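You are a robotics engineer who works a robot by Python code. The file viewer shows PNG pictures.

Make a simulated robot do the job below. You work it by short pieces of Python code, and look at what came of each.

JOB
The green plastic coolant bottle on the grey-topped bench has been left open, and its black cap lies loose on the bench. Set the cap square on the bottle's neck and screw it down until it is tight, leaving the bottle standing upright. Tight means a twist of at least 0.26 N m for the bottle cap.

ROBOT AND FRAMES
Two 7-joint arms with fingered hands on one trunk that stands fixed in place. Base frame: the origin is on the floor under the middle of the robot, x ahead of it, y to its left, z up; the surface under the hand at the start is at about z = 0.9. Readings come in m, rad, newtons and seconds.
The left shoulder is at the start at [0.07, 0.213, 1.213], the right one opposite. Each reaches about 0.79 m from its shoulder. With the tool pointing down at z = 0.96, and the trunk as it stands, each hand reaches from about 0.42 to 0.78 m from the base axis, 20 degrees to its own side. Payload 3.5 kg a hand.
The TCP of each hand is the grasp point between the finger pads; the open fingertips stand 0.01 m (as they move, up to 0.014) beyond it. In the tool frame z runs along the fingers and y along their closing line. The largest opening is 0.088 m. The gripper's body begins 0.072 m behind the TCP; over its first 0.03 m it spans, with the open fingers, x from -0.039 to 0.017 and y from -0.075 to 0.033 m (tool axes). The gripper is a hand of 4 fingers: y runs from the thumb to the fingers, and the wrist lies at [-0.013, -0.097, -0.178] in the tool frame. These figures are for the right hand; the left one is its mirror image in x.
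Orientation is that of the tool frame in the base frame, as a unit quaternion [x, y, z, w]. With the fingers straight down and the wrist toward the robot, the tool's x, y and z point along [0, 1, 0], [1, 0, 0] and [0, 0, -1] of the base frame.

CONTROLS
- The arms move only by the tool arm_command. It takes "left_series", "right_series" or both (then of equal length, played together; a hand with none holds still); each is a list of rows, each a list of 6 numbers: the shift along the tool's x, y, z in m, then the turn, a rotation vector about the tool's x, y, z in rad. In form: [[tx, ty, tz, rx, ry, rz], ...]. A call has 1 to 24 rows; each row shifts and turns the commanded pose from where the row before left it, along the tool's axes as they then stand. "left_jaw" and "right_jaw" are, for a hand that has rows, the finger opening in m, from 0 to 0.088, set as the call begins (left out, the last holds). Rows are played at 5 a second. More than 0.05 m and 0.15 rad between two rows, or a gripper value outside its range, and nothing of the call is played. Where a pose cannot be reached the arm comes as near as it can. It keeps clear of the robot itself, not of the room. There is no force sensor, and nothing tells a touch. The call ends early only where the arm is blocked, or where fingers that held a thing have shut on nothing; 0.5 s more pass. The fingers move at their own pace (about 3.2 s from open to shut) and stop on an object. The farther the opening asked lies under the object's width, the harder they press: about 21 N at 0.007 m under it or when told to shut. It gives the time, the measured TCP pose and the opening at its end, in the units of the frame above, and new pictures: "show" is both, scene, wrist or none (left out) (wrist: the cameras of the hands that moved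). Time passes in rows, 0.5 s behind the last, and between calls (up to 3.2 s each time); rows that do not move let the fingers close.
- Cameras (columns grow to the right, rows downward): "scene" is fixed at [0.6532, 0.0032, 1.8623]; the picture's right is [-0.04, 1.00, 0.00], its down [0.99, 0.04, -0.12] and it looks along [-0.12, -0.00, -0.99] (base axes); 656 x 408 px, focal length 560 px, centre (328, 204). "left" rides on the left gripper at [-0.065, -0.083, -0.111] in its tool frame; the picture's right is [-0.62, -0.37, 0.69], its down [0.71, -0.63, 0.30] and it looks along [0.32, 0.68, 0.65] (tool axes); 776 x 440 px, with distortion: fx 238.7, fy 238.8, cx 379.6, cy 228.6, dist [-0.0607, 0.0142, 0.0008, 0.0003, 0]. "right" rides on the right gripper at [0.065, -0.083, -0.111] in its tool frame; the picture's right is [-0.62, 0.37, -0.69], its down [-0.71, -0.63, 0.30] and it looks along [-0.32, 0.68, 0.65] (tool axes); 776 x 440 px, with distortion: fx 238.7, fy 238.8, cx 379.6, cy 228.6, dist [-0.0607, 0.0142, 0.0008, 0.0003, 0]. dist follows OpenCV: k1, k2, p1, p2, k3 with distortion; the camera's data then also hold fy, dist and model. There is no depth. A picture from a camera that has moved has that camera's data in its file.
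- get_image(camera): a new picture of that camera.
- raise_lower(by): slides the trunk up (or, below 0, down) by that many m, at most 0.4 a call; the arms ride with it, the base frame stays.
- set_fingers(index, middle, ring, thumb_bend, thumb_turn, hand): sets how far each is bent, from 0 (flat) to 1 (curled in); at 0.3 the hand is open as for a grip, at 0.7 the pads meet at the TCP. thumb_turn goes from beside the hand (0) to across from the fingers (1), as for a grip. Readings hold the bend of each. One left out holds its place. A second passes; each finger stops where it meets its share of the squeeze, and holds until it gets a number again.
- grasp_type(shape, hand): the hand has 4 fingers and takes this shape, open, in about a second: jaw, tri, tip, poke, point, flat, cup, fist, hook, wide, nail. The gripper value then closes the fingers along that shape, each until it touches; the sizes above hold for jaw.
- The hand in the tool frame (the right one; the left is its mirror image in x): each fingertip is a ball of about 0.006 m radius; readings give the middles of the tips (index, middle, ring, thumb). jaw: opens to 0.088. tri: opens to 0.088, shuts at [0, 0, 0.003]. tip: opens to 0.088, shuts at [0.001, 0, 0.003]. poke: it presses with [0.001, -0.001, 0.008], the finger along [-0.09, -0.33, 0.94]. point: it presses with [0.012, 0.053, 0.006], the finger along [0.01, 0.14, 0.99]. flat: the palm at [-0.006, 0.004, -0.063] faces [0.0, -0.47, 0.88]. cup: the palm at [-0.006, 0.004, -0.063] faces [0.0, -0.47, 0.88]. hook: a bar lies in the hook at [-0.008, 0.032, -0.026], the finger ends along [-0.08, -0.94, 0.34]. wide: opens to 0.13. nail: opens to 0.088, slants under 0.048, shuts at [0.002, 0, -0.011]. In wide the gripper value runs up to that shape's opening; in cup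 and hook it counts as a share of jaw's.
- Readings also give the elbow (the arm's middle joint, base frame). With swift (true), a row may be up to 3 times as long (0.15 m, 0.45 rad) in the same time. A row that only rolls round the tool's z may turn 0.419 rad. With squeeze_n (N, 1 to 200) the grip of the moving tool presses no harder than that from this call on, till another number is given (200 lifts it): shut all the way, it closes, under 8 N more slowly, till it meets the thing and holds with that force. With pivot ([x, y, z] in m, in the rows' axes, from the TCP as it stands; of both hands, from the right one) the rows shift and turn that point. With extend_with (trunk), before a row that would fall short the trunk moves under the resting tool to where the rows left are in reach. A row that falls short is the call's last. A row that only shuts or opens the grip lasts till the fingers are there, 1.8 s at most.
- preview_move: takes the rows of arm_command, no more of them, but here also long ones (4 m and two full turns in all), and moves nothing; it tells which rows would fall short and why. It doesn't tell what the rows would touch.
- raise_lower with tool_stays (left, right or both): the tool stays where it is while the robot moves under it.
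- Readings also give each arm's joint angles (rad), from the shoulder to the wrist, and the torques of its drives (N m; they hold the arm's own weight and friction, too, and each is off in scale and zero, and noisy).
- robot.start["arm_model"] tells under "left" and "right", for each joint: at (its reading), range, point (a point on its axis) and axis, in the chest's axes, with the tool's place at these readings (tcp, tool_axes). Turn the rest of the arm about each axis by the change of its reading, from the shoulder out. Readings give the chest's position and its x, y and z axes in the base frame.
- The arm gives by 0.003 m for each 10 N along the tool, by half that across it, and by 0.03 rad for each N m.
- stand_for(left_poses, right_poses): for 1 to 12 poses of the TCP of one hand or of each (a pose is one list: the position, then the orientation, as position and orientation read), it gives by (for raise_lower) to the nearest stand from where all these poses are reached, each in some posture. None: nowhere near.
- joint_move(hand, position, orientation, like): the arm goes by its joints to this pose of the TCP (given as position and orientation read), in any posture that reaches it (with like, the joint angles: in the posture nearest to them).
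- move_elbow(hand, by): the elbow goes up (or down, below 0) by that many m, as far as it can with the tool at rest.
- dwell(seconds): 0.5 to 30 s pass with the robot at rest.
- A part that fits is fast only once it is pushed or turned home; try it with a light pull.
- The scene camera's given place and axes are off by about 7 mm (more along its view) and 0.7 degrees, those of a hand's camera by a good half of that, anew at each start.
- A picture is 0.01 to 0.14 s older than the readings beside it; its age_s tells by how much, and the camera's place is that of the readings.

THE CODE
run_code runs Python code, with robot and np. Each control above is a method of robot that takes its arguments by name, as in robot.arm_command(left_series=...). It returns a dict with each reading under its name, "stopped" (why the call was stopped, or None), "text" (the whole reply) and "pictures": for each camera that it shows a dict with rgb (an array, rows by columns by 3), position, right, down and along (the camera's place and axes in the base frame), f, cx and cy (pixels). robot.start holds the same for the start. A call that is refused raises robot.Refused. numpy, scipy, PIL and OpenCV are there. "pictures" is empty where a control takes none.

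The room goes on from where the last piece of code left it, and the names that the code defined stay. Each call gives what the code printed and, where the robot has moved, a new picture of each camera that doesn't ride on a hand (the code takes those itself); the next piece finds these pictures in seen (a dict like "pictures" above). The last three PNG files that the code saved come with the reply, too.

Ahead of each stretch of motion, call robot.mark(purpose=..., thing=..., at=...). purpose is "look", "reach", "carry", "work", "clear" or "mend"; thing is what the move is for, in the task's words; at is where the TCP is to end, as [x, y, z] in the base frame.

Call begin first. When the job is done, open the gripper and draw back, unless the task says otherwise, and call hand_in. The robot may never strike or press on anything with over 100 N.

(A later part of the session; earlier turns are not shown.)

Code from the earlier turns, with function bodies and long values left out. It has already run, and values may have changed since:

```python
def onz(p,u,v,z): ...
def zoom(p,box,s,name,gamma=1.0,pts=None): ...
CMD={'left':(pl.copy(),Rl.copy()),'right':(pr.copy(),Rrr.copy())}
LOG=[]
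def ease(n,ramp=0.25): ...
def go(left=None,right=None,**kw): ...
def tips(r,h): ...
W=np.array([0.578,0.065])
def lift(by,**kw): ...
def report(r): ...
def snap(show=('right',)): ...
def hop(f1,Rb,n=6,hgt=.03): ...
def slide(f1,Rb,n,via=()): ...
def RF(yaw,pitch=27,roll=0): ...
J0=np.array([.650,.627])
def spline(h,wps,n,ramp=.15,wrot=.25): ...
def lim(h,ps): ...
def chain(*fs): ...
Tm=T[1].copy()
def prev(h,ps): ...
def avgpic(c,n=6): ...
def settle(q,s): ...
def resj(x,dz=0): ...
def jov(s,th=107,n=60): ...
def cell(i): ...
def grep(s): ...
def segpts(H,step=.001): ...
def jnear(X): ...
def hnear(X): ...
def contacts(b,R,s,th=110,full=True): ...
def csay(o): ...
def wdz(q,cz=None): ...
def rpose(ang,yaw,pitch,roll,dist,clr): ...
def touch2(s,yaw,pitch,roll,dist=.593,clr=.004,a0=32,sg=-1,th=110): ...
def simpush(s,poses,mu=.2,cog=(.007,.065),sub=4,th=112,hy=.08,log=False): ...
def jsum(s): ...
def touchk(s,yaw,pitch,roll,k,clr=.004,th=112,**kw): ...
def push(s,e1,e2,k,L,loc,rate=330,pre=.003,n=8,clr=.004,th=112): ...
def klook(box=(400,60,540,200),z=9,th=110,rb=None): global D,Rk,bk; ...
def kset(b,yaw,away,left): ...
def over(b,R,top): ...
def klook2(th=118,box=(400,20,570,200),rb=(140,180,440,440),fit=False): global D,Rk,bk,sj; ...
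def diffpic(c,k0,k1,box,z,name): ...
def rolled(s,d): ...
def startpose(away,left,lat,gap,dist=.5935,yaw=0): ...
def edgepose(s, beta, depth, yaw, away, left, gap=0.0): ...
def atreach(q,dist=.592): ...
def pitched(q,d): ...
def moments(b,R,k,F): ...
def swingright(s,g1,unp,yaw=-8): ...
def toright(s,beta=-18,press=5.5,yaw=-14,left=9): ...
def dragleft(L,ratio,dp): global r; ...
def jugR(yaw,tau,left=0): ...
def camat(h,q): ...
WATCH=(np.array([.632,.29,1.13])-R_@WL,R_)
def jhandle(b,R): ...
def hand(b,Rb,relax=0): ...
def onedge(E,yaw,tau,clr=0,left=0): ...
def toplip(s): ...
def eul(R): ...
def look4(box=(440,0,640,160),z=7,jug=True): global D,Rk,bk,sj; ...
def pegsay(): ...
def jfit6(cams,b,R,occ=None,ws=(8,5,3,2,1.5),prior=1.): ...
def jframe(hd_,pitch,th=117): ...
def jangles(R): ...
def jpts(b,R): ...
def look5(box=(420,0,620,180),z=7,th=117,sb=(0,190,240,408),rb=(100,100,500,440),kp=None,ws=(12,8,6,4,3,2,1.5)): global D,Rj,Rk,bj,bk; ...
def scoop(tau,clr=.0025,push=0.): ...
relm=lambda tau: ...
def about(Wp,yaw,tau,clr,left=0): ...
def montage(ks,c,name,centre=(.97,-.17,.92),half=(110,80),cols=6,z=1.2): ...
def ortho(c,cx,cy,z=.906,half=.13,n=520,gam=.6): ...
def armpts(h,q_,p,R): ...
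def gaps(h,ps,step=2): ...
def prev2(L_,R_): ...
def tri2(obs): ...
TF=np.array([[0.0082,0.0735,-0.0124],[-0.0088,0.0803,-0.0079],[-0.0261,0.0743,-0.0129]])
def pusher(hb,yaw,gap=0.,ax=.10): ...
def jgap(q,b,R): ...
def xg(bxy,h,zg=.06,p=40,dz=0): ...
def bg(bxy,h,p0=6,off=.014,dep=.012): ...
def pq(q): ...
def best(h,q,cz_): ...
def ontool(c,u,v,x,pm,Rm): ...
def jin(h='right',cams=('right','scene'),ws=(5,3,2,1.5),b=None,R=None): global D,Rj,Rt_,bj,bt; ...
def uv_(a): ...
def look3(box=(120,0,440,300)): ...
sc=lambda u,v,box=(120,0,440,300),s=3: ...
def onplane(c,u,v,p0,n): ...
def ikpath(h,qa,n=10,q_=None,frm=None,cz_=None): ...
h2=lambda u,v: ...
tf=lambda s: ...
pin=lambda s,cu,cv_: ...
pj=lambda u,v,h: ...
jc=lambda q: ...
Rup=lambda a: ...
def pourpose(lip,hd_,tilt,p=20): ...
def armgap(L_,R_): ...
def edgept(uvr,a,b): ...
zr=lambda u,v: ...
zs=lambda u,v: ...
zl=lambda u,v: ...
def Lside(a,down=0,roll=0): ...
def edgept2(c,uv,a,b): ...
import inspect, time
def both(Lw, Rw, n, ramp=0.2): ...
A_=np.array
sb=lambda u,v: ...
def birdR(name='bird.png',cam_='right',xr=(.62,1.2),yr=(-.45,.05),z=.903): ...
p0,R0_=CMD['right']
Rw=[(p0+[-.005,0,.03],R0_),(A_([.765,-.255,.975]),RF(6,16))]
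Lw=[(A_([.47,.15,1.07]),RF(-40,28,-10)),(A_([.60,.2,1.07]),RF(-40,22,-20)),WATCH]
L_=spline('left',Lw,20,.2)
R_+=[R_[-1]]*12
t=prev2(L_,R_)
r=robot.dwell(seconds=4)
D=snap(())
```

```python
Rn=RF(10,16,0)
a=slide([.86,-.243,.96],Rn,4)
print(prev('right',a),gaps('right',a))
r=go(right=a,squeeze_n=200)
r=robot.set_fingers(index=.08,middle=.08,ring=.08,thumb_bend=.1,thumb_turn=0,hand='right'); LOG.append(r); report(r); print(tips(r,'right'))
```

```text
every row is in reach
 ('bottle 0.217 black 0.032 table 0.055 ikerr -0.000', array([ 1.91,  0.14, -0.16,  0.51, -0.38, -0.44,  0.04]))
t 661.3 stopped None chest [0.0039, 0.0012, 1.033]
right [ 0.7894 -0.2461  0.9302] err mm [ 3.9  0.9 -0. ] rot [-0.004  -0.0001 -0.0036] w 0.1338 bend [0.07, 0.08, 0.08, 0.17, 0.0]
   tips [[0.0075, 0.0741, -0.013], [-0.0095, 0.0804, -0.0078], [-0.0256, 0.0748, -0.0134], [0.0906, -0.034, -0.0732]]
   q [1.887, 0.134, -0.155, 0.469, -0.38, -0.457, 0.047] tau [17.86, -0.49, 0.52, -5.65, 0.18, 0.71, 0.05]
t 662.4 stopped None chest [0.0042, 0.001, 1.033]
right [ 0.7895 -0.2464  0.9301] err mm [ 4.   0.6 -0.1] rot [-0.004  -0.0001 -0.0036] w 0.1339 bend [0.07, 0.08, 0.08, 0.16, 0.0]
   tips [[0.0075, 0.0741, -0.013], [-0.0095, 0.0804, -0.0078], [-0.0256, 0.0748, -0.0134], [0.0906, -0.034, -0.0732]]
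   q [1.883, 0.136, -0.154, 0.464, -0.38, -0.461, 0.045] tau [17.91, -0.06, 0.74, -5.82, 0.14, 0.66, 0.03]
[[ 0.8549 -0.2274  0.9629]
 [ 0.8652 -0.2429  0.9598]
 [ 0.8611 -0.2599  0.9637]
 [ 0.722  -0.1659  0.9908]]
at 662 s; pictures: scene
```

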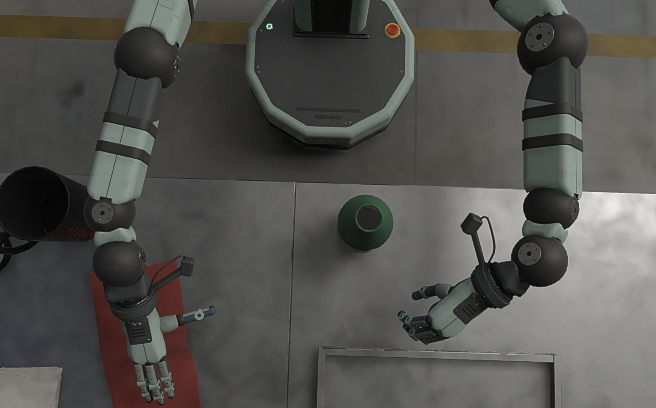

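```python
def tp_(f,R): return (np.array(f)-R@Tm,R)
for f in ([.86,-.243,.901],[.893,-.258,.901],[.70,-.315,.901],[.80,-.30,.901],[.89,-.29,.901],[.9,-.29,.901]):
    for yw,pt in ((0,16),(-8,16),(-14,16),(-8,22),(-14,22)):
        q_=tp_(f,RF(yw,pt)); g=gaps('right',[q_]); print(f,yw,pt,g[0],'elbow',g[1][3],'tipz',np.round((q_[0]+TF@q_[1].T)[:,2],4),'thumb',round((q_[0]+q_[1]@[.0906,-.034,-.0732])[2],3))
```

```text
[0.86, -0.243, 0.901] 0 16 bottle 0.191 black 0.073 table -0.004 ikerr -0.000 elbow 0.72 tipz [0.9034 0.901  0.9041] thumb 0.932
[0.86, -0.243, 0.901] -8 16 bottle 0.174 black 0.113 table -0.004 ikerr -0.000 elbow 0.72 tipz [0.9034 0.901  0.9041] thumb 0.932
[0.86, -0.243, 0.901] -14 16 bottle 0.164 black 0.135 table -0.004 ikerr -0.000 elbow 0.66 tipz [0.9034 0.901  0.9041] thumb 0.932
[0.86, -0.243, 0.901] -8 22 bottle 0.171 black 0.118 table -0.011 ikerr -0.000 elbow 0.83 tipz [0.9027 0.9011 0.9034] thumb 0.919
[0.86, -0.243, 0.901] -14 22 bottle 0.157 black 0.145 table -0.011 ikerr -0.000 elbow 0.77 tipz [0.9027 0.9011 0.9034] thumb 0.919
[0.893, -0.258, 0.901] 0 16 bottle 0.219 black 0.072 table -0.004 ikerr -0.077 elbow 0.2 tipz [0.9034 0.901  0.9041] thumb 0.932
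[0.893, -0.258, 0.901] -8 16 bottle 0.203 black 0.093 table -0.004 ikerr -0.077 elbow 0.2 tipz [0.9034 0.901  0.9041] thumb 0.932
[0.893, -0.258, 0.901] -14 16 bottle 0.188 black 0.108 table -0.004 ikerr -0.099 elbow 0.2 tipz [0.9034 0.901  0.9041] thumb 0.932
[0.893, -0.258, 0.901] -8 22 bottle 0.200 black 0.096 table -0.011 ikerr -0.021 elbow 0.2 tipz [0.9027 0.9011 0.9034] thumb 0.919
[0.893, -0.258, 0.901] -14 22 bottle 0.182 black 0.114 table -0.011 ikerr -0.047 elbow 0.2 tipz [0.9027 0.9011 0.9034] thumb 0.919
[0.7, -0.315, 0.901] 0 16 bottle 0.250 black 0.015 table -0.004 ikerr -0.000 elbow 1.73 tipz [0.9034 0.901  0.9041] thumb 0.932
[0.7, -0.315, 0.901] -8 16 bottle 0.223 black 0.035 table -0.004 ikerr -0.000 elbow 1.76 tipz [0.9034 0.901  0.9041] thumb 0.932
[0.7, -0.315, 0.901] -14 16 bottle 0.204 black 0.049 table -0.004 ikerr -0.000 elbow 1.76 tipz [0.9034 0.901  0.9041] thumb 0.932
[0.7, -0.315, 0.901] -8 22 bottle 0.223 black 0.037 table -0.011 ikerr -0.000 elbow 1.81 tipz [0.9027 0.9011 0.9034] thumb 0.919
[0.7, -0.315, 0.901] -14 22 bottle 0.204 black 0.050 table -0.011 ikerr -0.000 elbow 1.81 tipz [0.9027 0.9011 0.9034] thumb 0.919
[0.8, -0.3, 0.901] 0 16 bottle 0.231 black 0.022 table -0.004 ikerr -0.000 elbow 1.19 tipz [0.9034 0.901  0.9041] thumb 0.932
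[0.8, -0.3, 0.901] -8 16 bottle 0.208 black 0.052 table -0.004 ikerr -0.000 elbow 1.22 tipz [0.9034 0.901  0.9041] thumb 0.932
[0.8, -0.3, 0.901] -14 16 bottle 0.193 black 0.075 table -0.004 ikerr -0.000 elbow 1.21 tipz [0.9034 0.901  0.9041] thumb 0.932
[0.8, -0.3, 0.901] -8 22 bottle 0.207 black 0.054 table -0.011 ikerr -0.000 elbow 1.29 tipz [0.9027 0.9011 0.9034] thumb 0.919
[0.8, -0.3, 0.901] -14 22 bottle 0.191 black 0.075 table -0.011 ikerr -0.000 elbow 1.28 tipz [0.9027 0.9011 0.9034] thumb 0.919
[0.89, -0.29, 0.901] 0 16 bottle 0.246 black 0.044 table -0.004 ikerr -0.079 elbow 0.2 tipz [0.9034 0.901  0.9041] thumb 0.932
[0.89, -0.29, 0.901] -8 16 bottle 0.228 black 0.069 table -0.004 ikerr -0.070 elbow 0.2 tipz [0.9034 0.901  0.9041] thumb 0.932
[0.89, -0.29, 0.901] -14 16 bottle 0.208 black 0.088 table -0.004 ikerr -0.085 elbow 0.2 tipz [0.9034 0.901  0.9041] thumb 0.932
[0.89, -0.29, 0.901] -8 22 bottle 0.224 black 0.073 table -0.011 ikerr -0.014 elbow 0.2 tipz [0.9027 0.9011 0.9034] thumb 0.919
[0.89, -0.29, 0.901] -14 22 bottle 0.207 black 0.090 table -0.011 ikerr -0.031 elbow 0.2 tipz [0.9027 0.9011 0.9034] thumb 0.919
[0.9, -0.29, 0.901] 0 16 bottle 0.245 black 0.049 table -0.004 ikerr -0.140 elbow 0.2 tipz [0.9034 0.901  0.9041] thumb 0.932
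[0.9, -0.29, 0.901] -8 16 bottle 0.224 black 0.073 table -0.004 ikerr -0.132 elbow 0.2 tipz [0.9034 0.901  0.9041] thumb 0.932
[0.9, -0.29, 0.901] -14 16 bottle 0.209 black 0.088 table -0.004 ikerr -0.148 elbow 0.2 tipz [0.9034 0.901  0.9041] thumb 0.932
[0.9, -0.29, 0.901] -8 22 bottle 0.225 black 0.072 table -0.011 ikerr -0.081 elbow 0.2 tipz [0.9027 0.9011 0.9034] thumb 0.919
[0.9, -0.29, 0.901] -14 22 bottle 0.208 black 0.089 table -0.011 ikerr -0.098 elbow 0.2 tipz [0.9027 0.9011 0.9034] thumb 0.919
at 662 s; pictures: none, as the robot has not moved
```

```python
a=chain(lambda:slide([.852,-.243,.90],RF(4,18),5),lambda:slide([.884,-.259,.90],RF(-4,19),7))
t=prev('right',a); print(t,gaps('right',a))
if t.startswith('every'):
    r=go(right=a); print(tips(r,'right'))
    D=snap(('right',)); birdR(); zoom(avgpic('left'),(350,80,610,220),6,'a.png',0.7);
```

```text
every row is in reach
 ('bottle 0.198 black 0.033 table -0.008 ikerr -0.000', array([ 1.69,  0.04, -0.16,  0.34, -0.08, -0.37,  0.16]))
t 665.1 stopped None chest [0.0041, 0.0005, 1.0303]
right [ 0.8164 -0.2431  0.8682] err mm [4.  1.9 1.8] rot [-0.0079 -0.0196  0.0012] w 0.1351 bend [0.06, 0.06, 0.08, 0.11, 0.0]
   tips [[0.0085, 0.0752, -0.0138], [-0.0096, 0.0822, -0.0099], [-0.0256, 0.0748, -0.0134], [0.0906, -0.0356, -0.0742]]
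   q [1.646, 0.044, -0.164, 0.246, -0.079, -0.396, 0.168] tau [14.42, 0.88, 0.04, -4.3, 0.32, -0.18, 0.02]
[[ 0.8827 -0.2389  0.907 ]
 [ 0.8893 -0.2575  0.9059]
 [ 0.8801 -0.2729  0.9067]
 [ 0.7638 -0.1483  0.925 ]]
at 665 s; pictures: scene, right.png, bird.png, a.png
```

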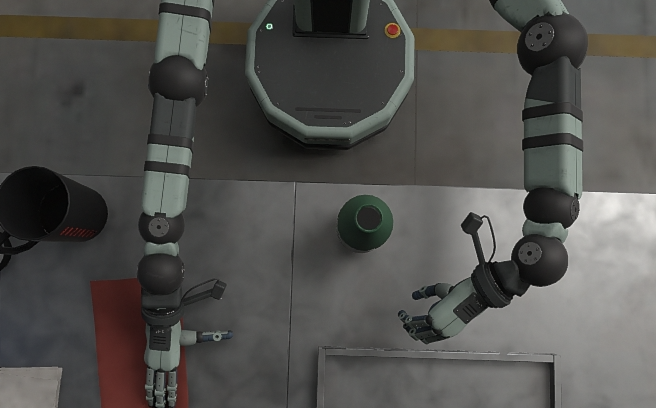

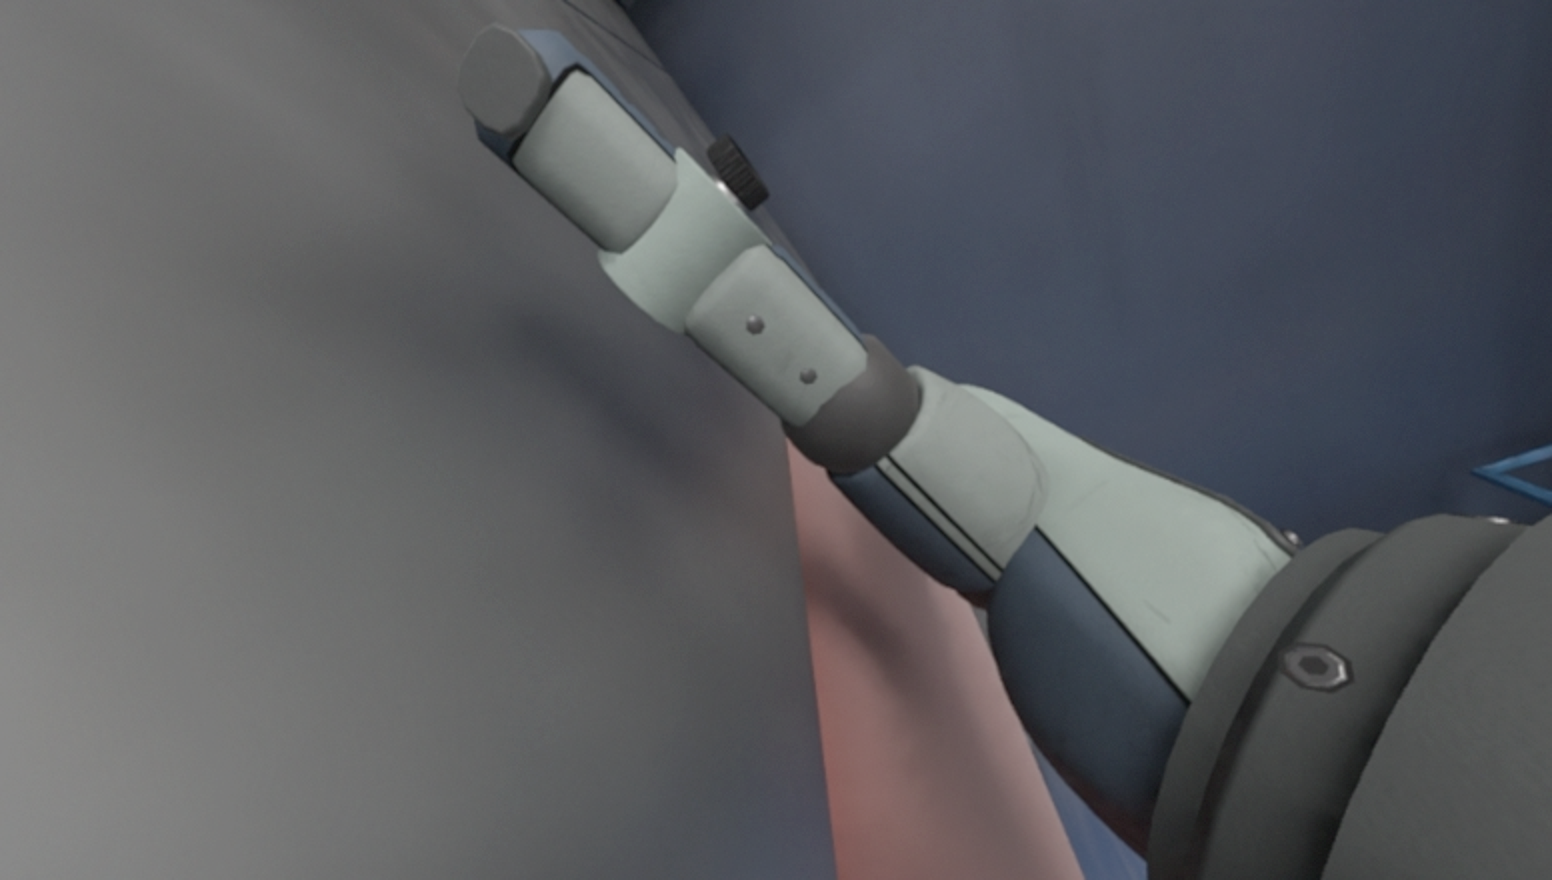

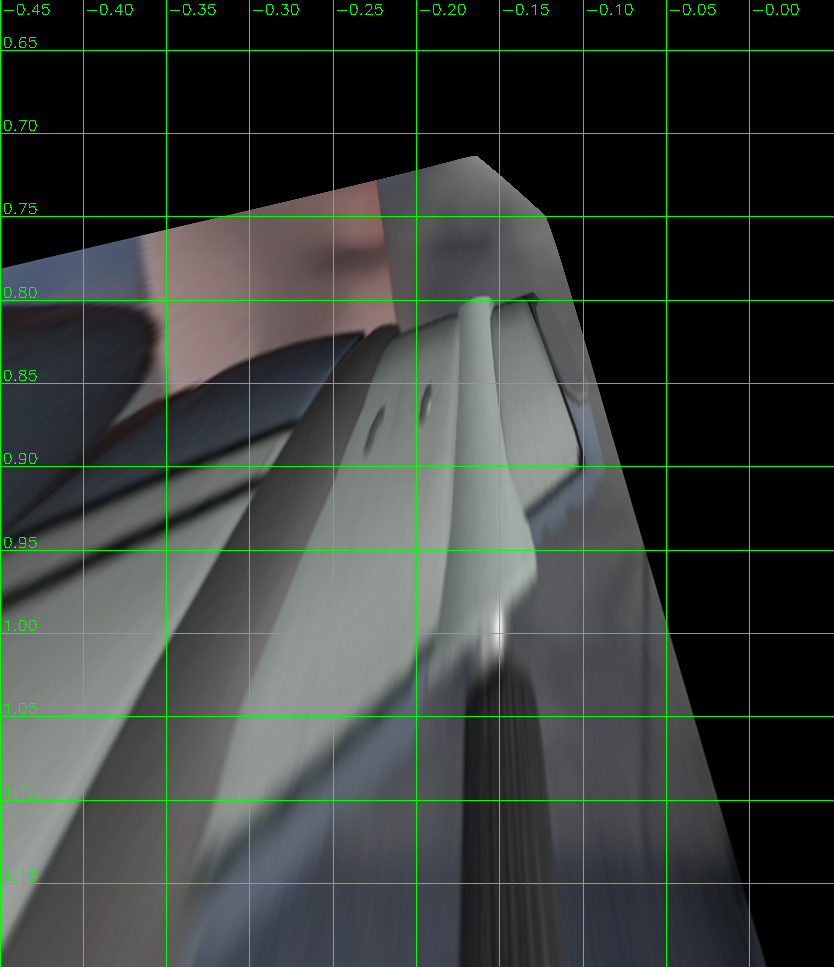

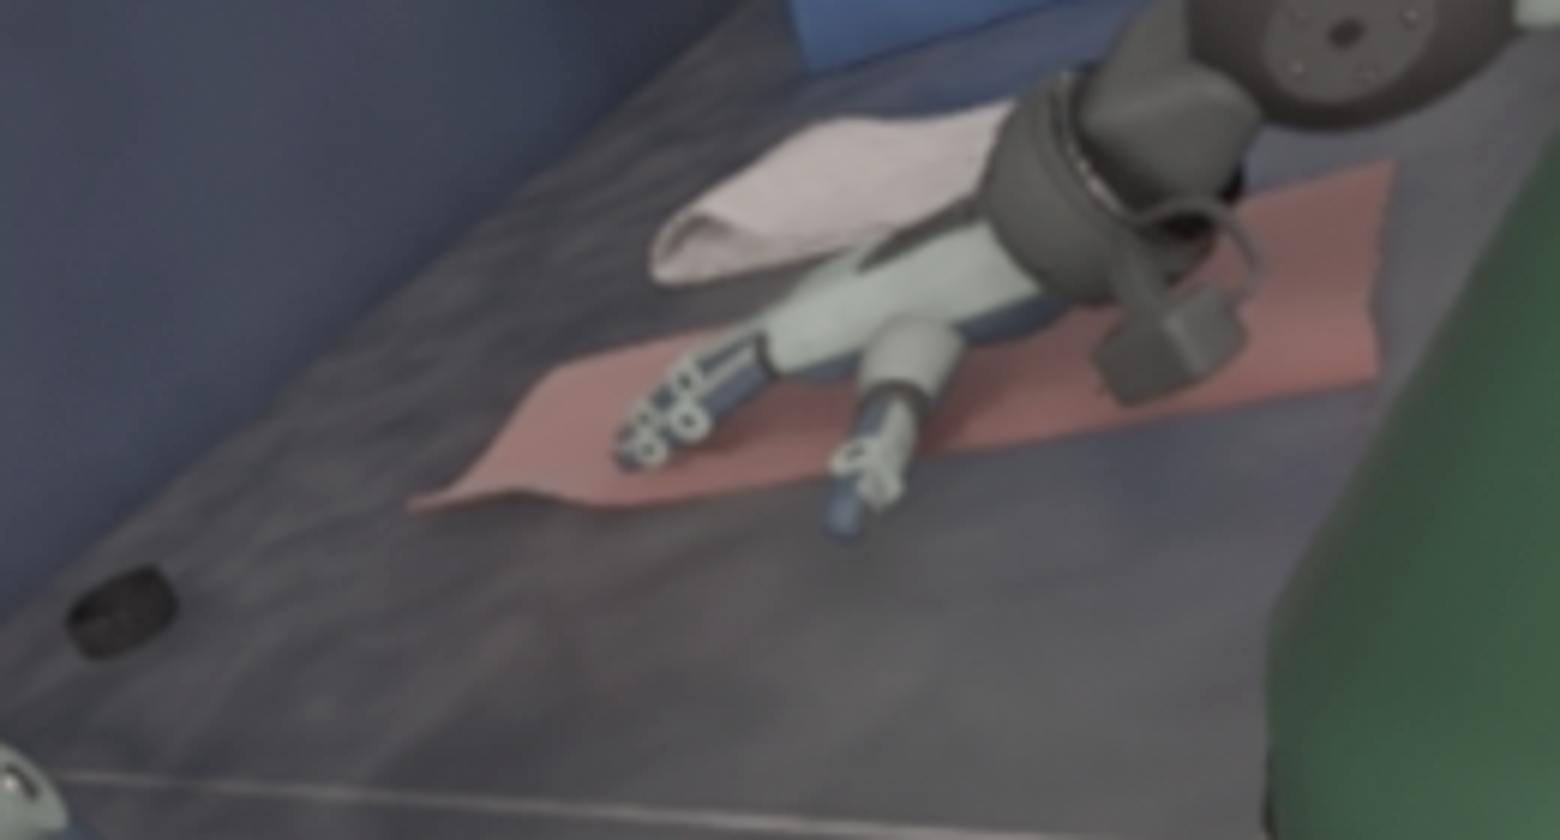

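```python
za=lambda u,v:(350+u/6,80+v/6)
for nm,s_,z in [('NL',(1378,378),.903),('NR',(1393,160),.903),('FL',(406,510),.915),('FR',(545,375),.903),('L1',(620,510),.902),('L2',(1000,450),.902)]: print(nm,onz(D['left'],*za(*s_),z))
for s_ in [(91.5,281),(95,340),(111,406),(187.5,360),(189.5,406)]: print(onz(D['scene'],*s_,.903))
birdR('b.png','left'); birdR('c.png','scene',xr=(.62,.92))
```

```text
NL [ 0.6633 -0.2384  0.903 ]
NR [ 0.6833 -0.3936  0.903 ]
FL [ 0.9577 -0.2023  0.915 ]
FR [ 0.9794 -0.3427  0.903 ]
L1 [ 0.8716 -0.2088  0.902 ]
L2 [ 0.751  -0.2225  0.902 ]
[ 0.6843 -0.3894  0.903 ]
[ 0.7822 -0.3753  0.903 ]
[ 0.8882 -0.3399  0.903 ]
[ 0.8097 -0.218   0.903 ]
[ 0.8839 -0.21    0.903 ]
at 665 s; pictures: b.png, c.png
```

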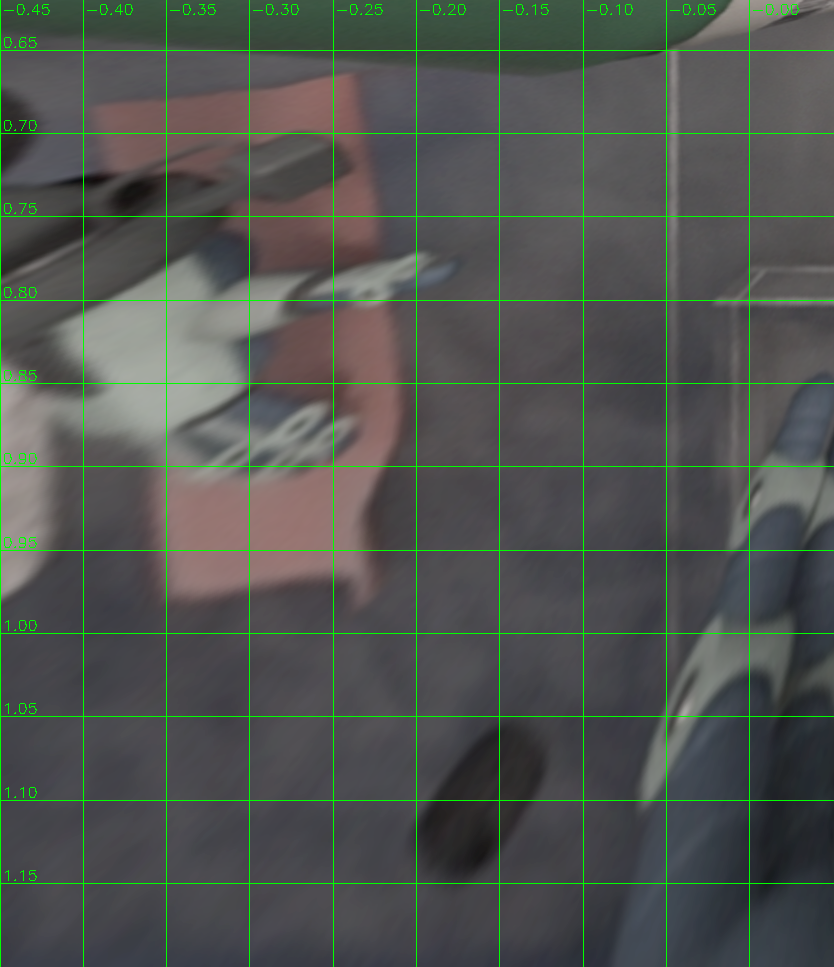

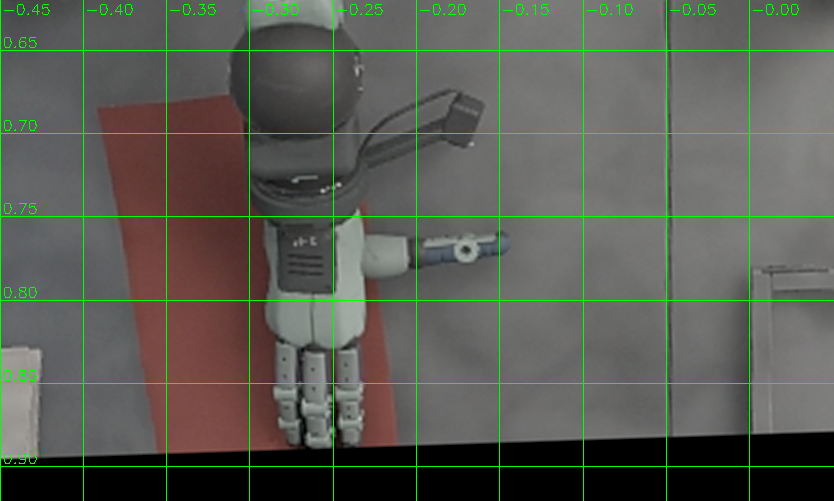

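```python
Rn=RF(-8,19); hd=uv_(7.3)
f0=np.array([.702,-.309,.901])
a=chain(lambda:hop(f0,Rn,9,.03),lambda:slide(f0+.07*hd,Rn,9))
t=prev('right',a); print(t,gaps('right',a),lim('right',a))
if t.startswith('every'):
    r=go(right=a); print(tips(r,'right'))
    D=snap(()); birdR('b.png','left'); zoom(avgpic('left'),(350,80,610,220),6,'a.png',0.7);
```

```text
every row is in reach
 ('bottle 0.197 black 0.042 table -0.007 ikerr -0.000', array([ 2.23, -0.  , -0.21,  1.44, -0.09,  0.18,  0.13])) (np.float64(0.035), np.float64(0.011))
t 669.0 stopped None chest [0.0039, 0.0003, 1.0304]
right [ 0.6996 -0.2815  0.8702] err mm [-1.4 -0.4  2.8] rot [-0.0044 -0.0114 -0.0016] w 0.1352 bend [0.06, 0.06, 0.07, 0.11, 0.0]
   tips [[0.0085, 0.0752, -0.0138], [-0.0095, 0.083, -0.0106], [-0.0256, 0.0748, -0.0134], [0.0899, -0.0365, -0.0725]]
   q [2.229, -0.002, -0.211, 1.45, -0.082, 0.208, 0.129] tau [12.39, 0.15, -0.02, -3.44, 0.09, -0.08, 0.03]
[[ 0.7663 -0.2823  0.9085]
 [ 0.7721 -0.3013  0.9082]
 [ 0.7613 -0.316   0.9081]
 [ 0.6541 -0.1841  0.9259]]
at 669 s; pictures: scene, b.png, a.png
```

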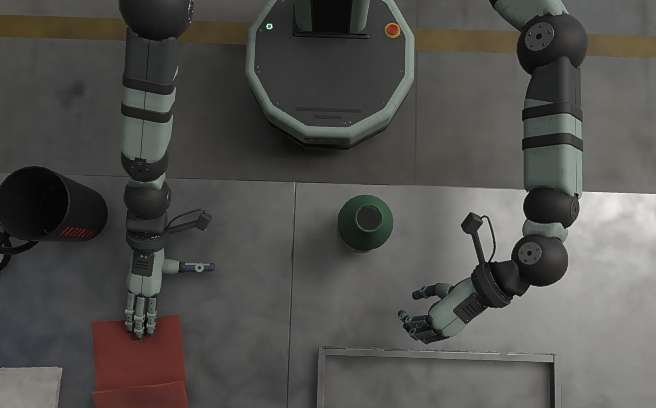

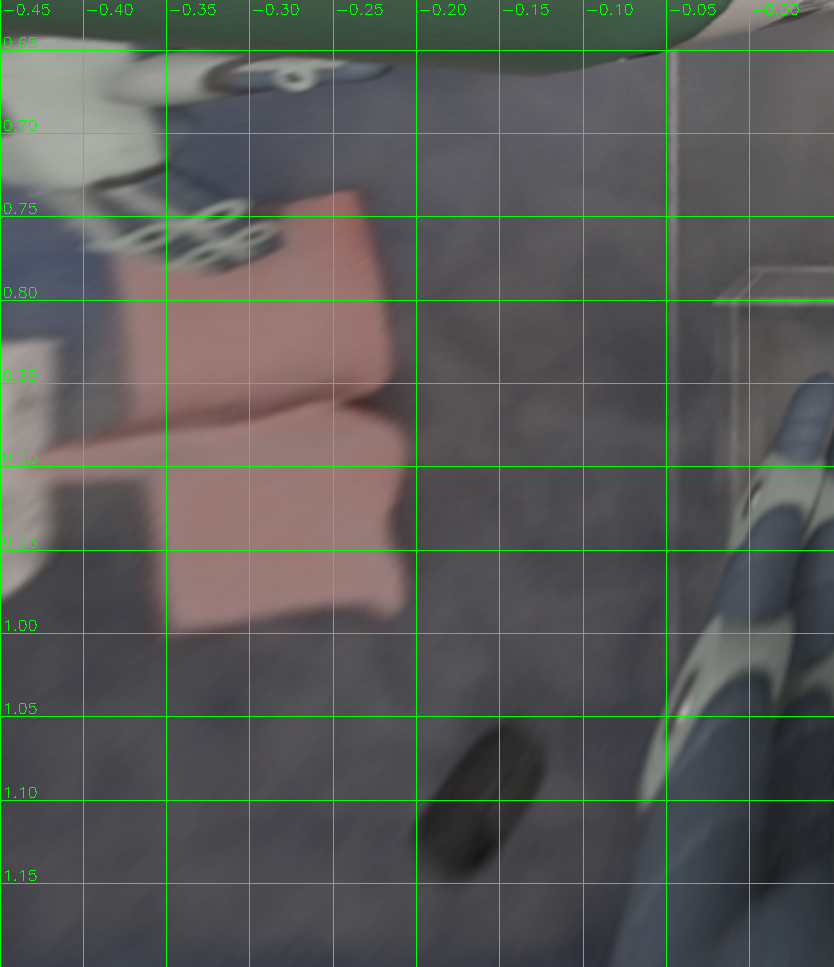

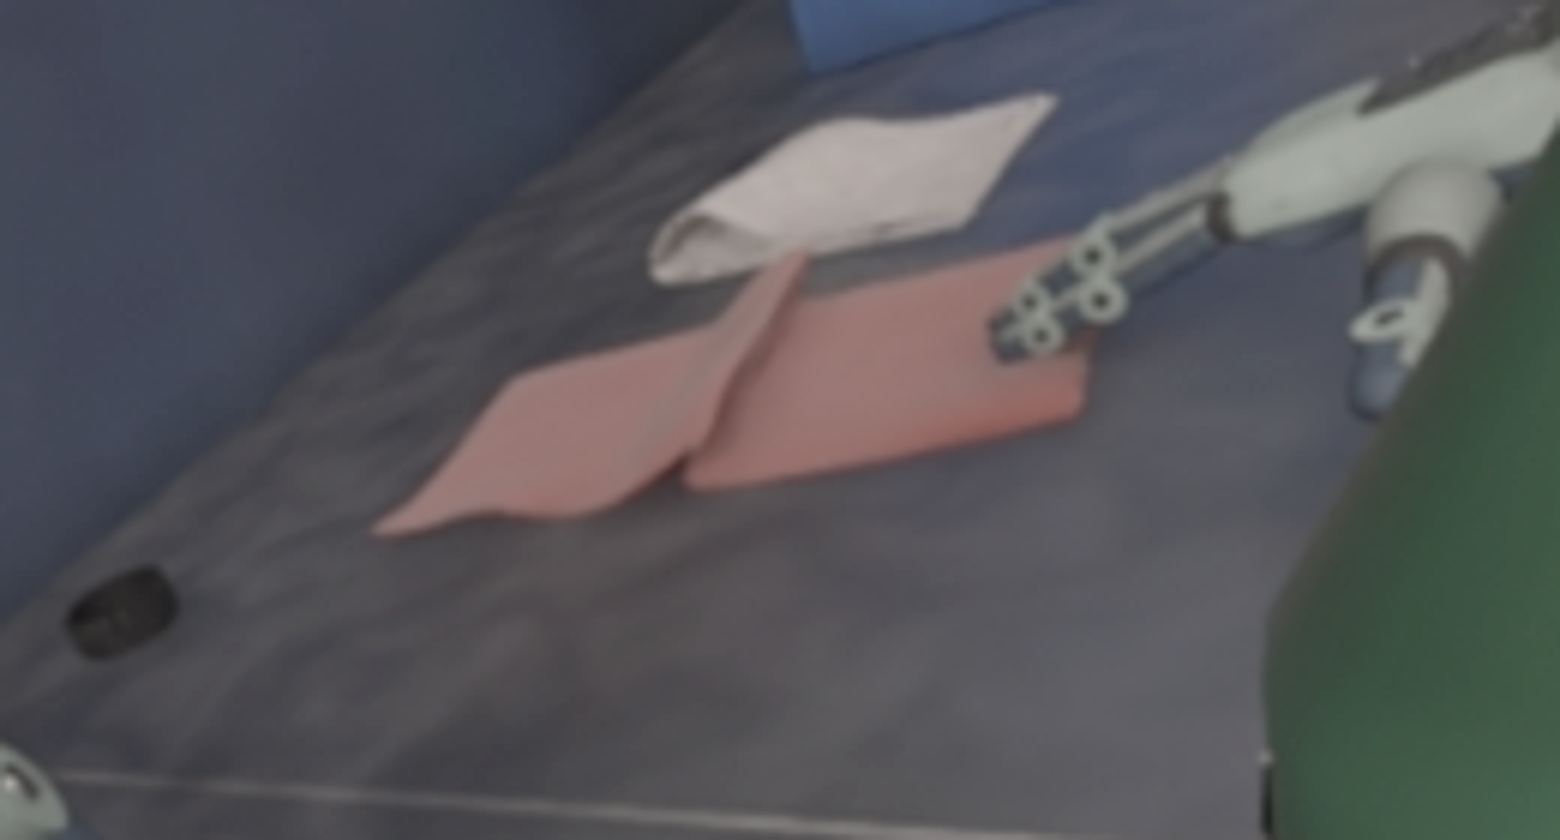

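```python
f1=f0+.09*hd
a=slide(f1,Rn,12)
r=go(right=a); print(tips(r,'right'))
D=snap(()); birdR('b.png','left'); zoom(avgpic('left'),(350,80,610,220),6,'a.png',0.7);
```

```text
t 671.5 stopped None chest [0.0039, 0.0003, 1.0304]
right [ 0.7204 -0.2804  0.8697] err mm [-0.4 -1.8  2.3] rot [-0.0044 -0.0114 -0.0016] w 0.1356 bend [0.06, 0.06, 0.07, 0.1, 0.0]
   tips [[0.0085, 0.0752, -0.0138], [-0.0095, 0.083, -0.0106], [-0.0256, 0.0748, -0.0134], [0.0912, -0.0367, -0.0744]]
   q [2.173, 0.002, -0.204, 1.332, -0.072, 0.145, 0.14] tau [13.0, 0.38, -0.05, -3.66, 0.09, -0.12, 0.02]
[[ 0.7871 -0.2812  0.908 ]
 [ 0.7929 -0.3002  0.9077]
 [ 0.7821 -0.3149  0.9076]
 [ 0.6742 -0.1816  0.9271]]
at 672 s; pictures: scene, b.png, a.png
```

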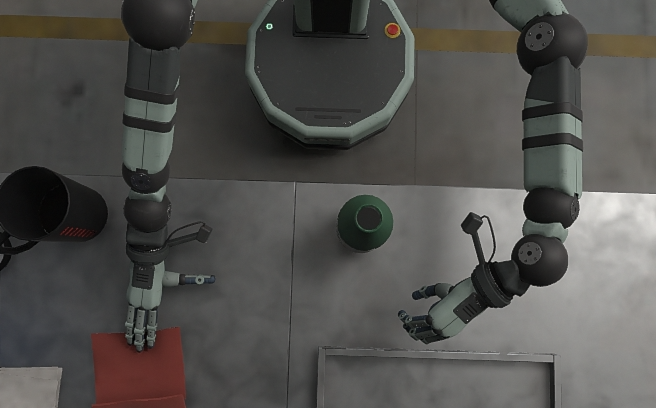

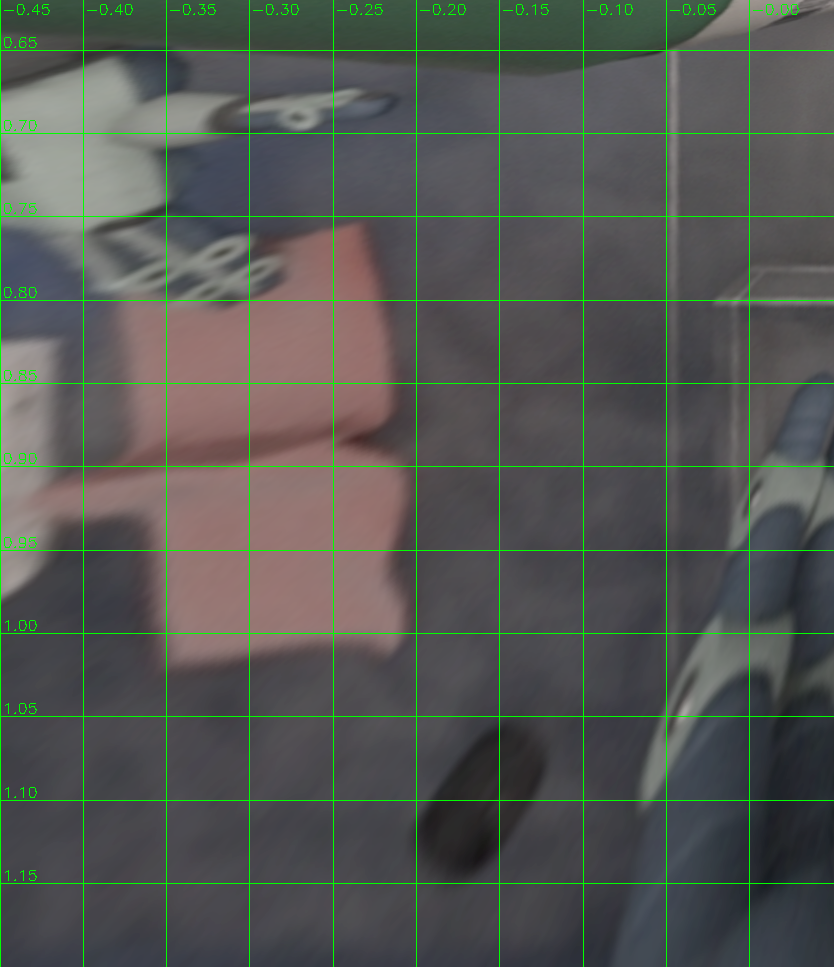

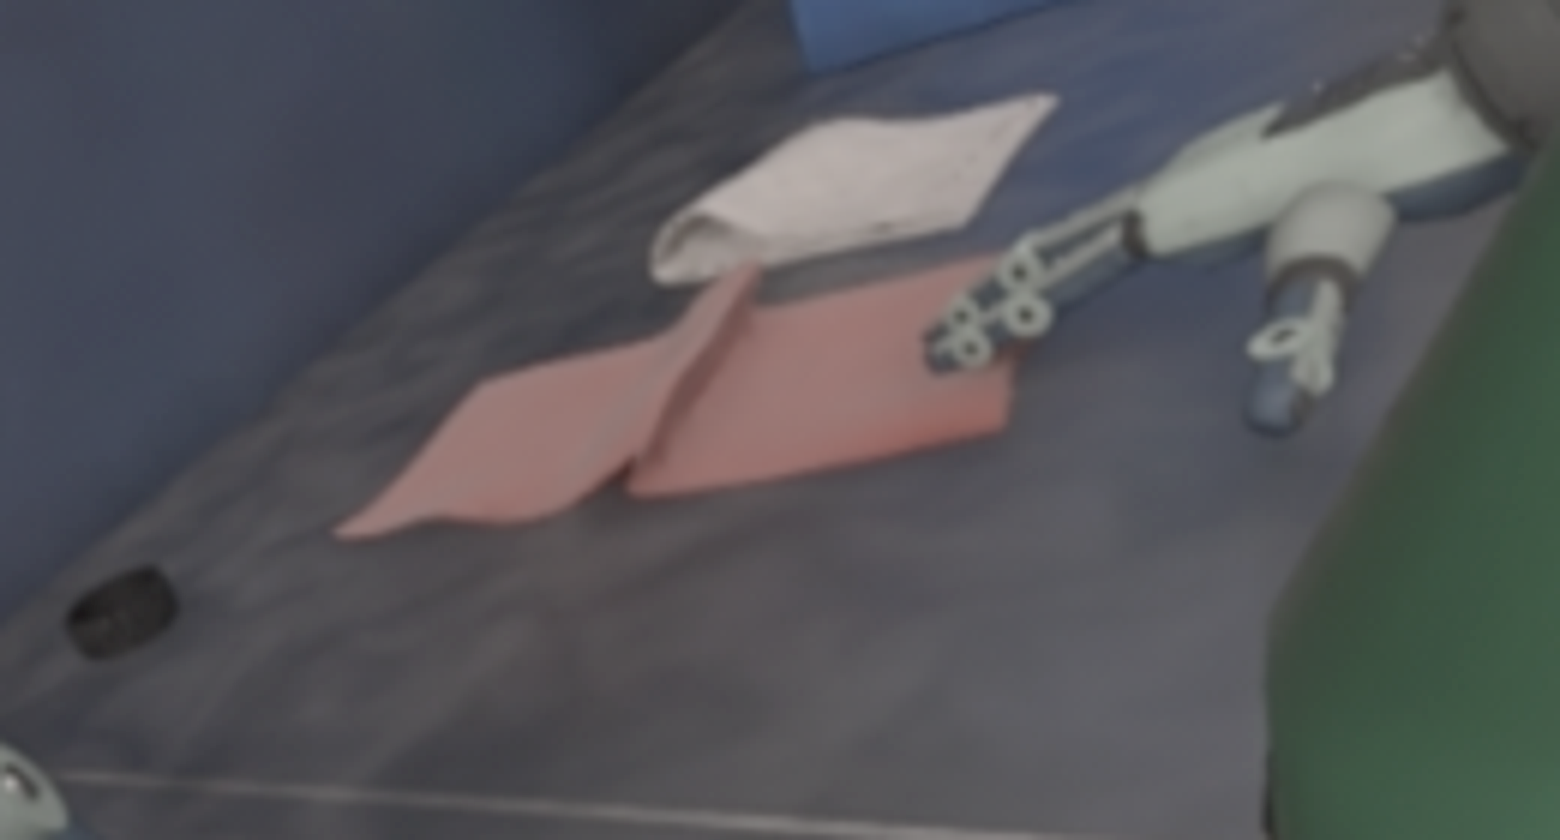

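```python
a=slide(f0+.036*hd,Rn,8)
r=go(right=a); print(tips(r,'right'))
D=snap(()); birdR('b.png','left'); zoom(avgpic('left'),(350,80,610,220),6,'a.png',0.7); zoom(avgpic('right'),(250,30,560,300),4,'c.png',0.7);
```

```text
t 673.6 stopped None chest [0.004, 0.0004, 1.0304]
right [ 0.6668 -0.2853  0.8691] err mm [-0.5  0.1  1.7] rot [-0.0021 -0.0116  0.0016] w 0.1356 bend [0.05, 0.05, 0.07, 0.09, 0.01]
   tips [[0.0085, 0.0752, -0.0138], [-0.0095, 0.083, -0.0106], [-0.0256, 0.0748, -0.0134], [0.0912, -0.0367, -0.0744]]
   q [2.309, 0.0, -0.223, 1.623, -0.103, 0.3, 0.099] tau [11.98, -0.38, -0.42, -2.28, 0.09, -0.4, -0.01]
[[ 0.7335 -0.286   0.9074]
 [ 0.7394 -0.305   0.907 ]
 [ 0.7286 -0.3197  0.9069]
 [ 0.6203 -0.1867  0.9268]]
at 674 s; pictures: scene, b.png, a.png, c.png
```

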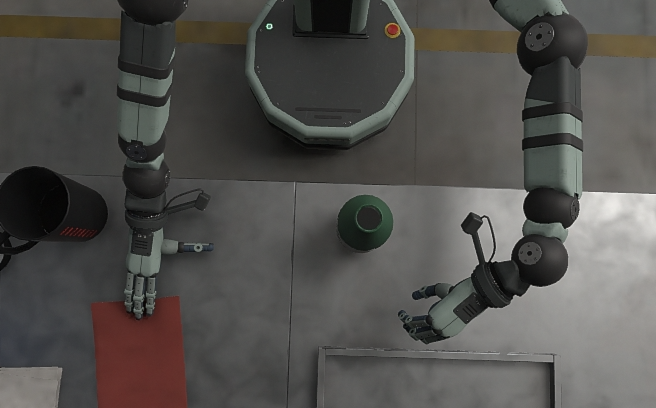

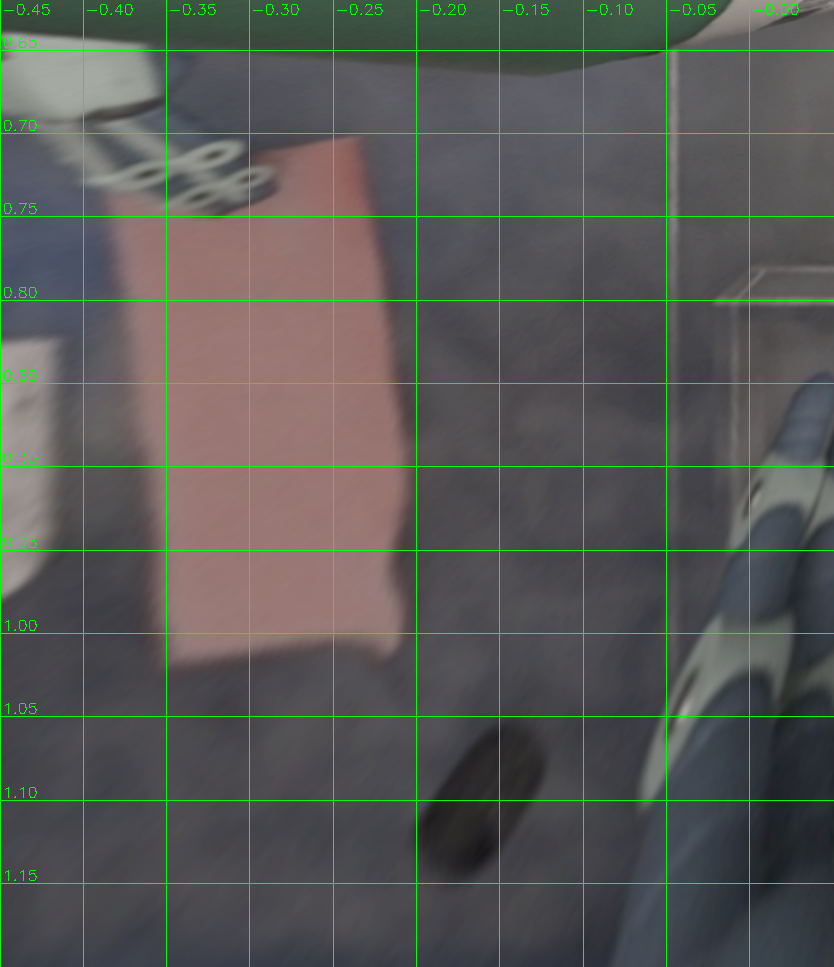

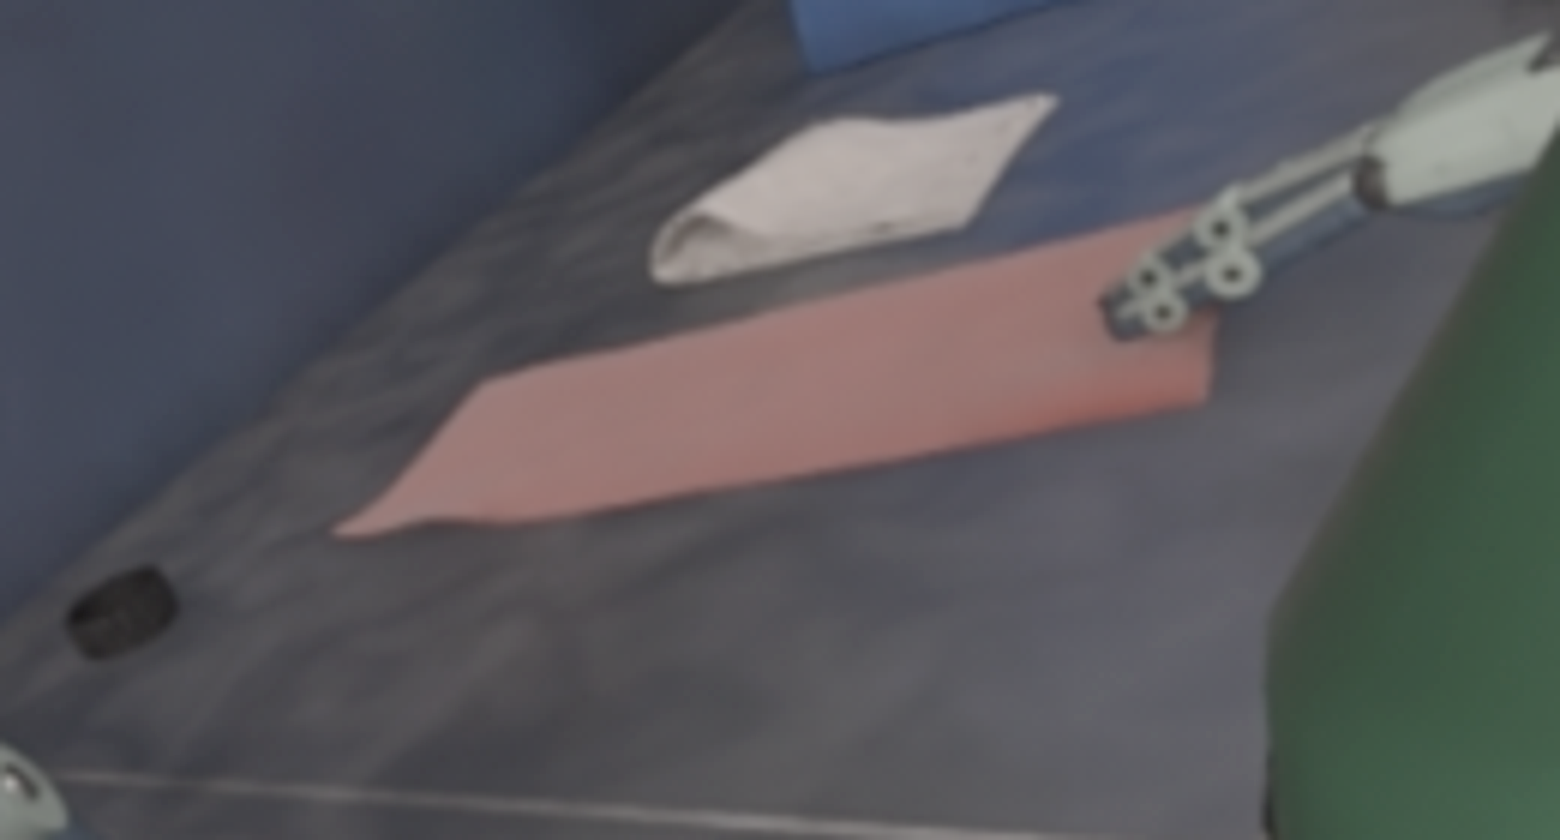

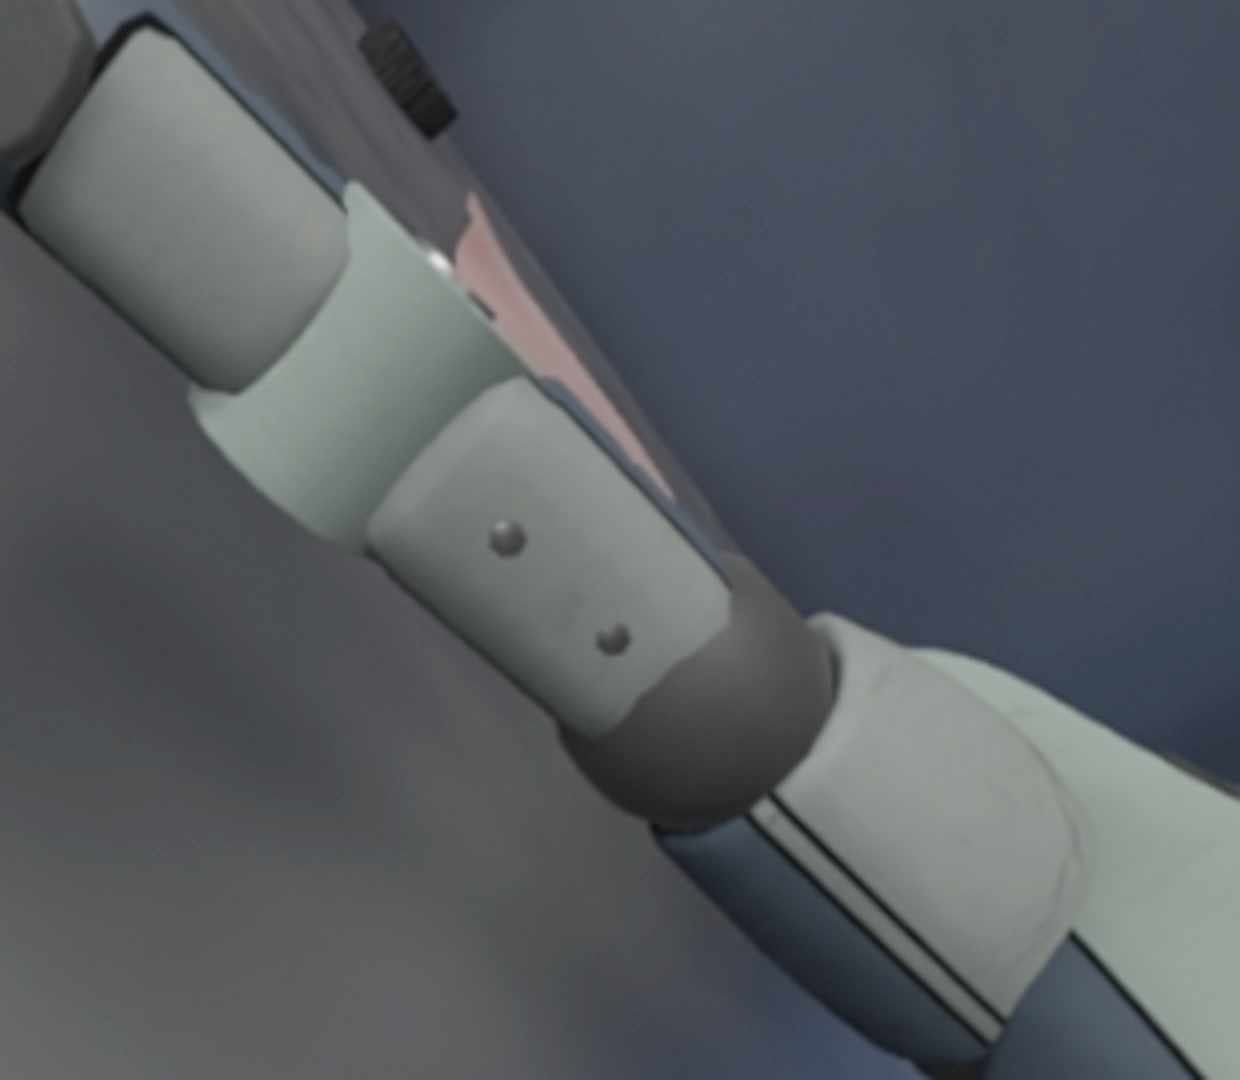

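```python
def line(fa,fb,R,n): return [tp_(np.array(fa)+(np.array(fb)-fa)*s,R) for s in ease(n,.12)]
a=line(f0+.036*hd,f0+.033*hd,Rn,2)+line(f0+.033*hd,f0+.063*hd,Rn,22)
r=go(right=a); print(tips(r,'right'))
D=snap(()); birdR('b.png','left'); zoom(avgpic('left'),(350,80,610,220),6,'a.png',0.7);
```

```text
t 678.6 stopped None chest [0.0037, 0.0003, 1.0304]
right [ 0.6926 -0.2835  0.8693] err mm [-1.4 -1.5  1.9] rot [-0.0044 -0.0145 -0.0031] w 0.1357 bend [0.06, 0.06, 0.07, 0.08, 0.01]
   tips [[0.0085, 0.0752, -0.0138], [-0.0095, 0.083, -0.0106], [-0.0256, 0.0748, -0.0134], [0.0912, -0.0367, -0.0744]]
   q [2.246, 0.002, -0.211, 1.489, -0.086, 0.23, 0.119] tau [11.96, -0.46, 0.15, -3.59, 0.08, -0.18, 0.04]
[[ 0.7592 -0.2844  0.9078]
 [ 0.765  -0.3034  0.9075]
 [ 0.7541 -0.3181  0.9074]
 [ 0.6464 -0.1846  0.9266]]
at 679 s; pictures: scene, b.png, a.png
```

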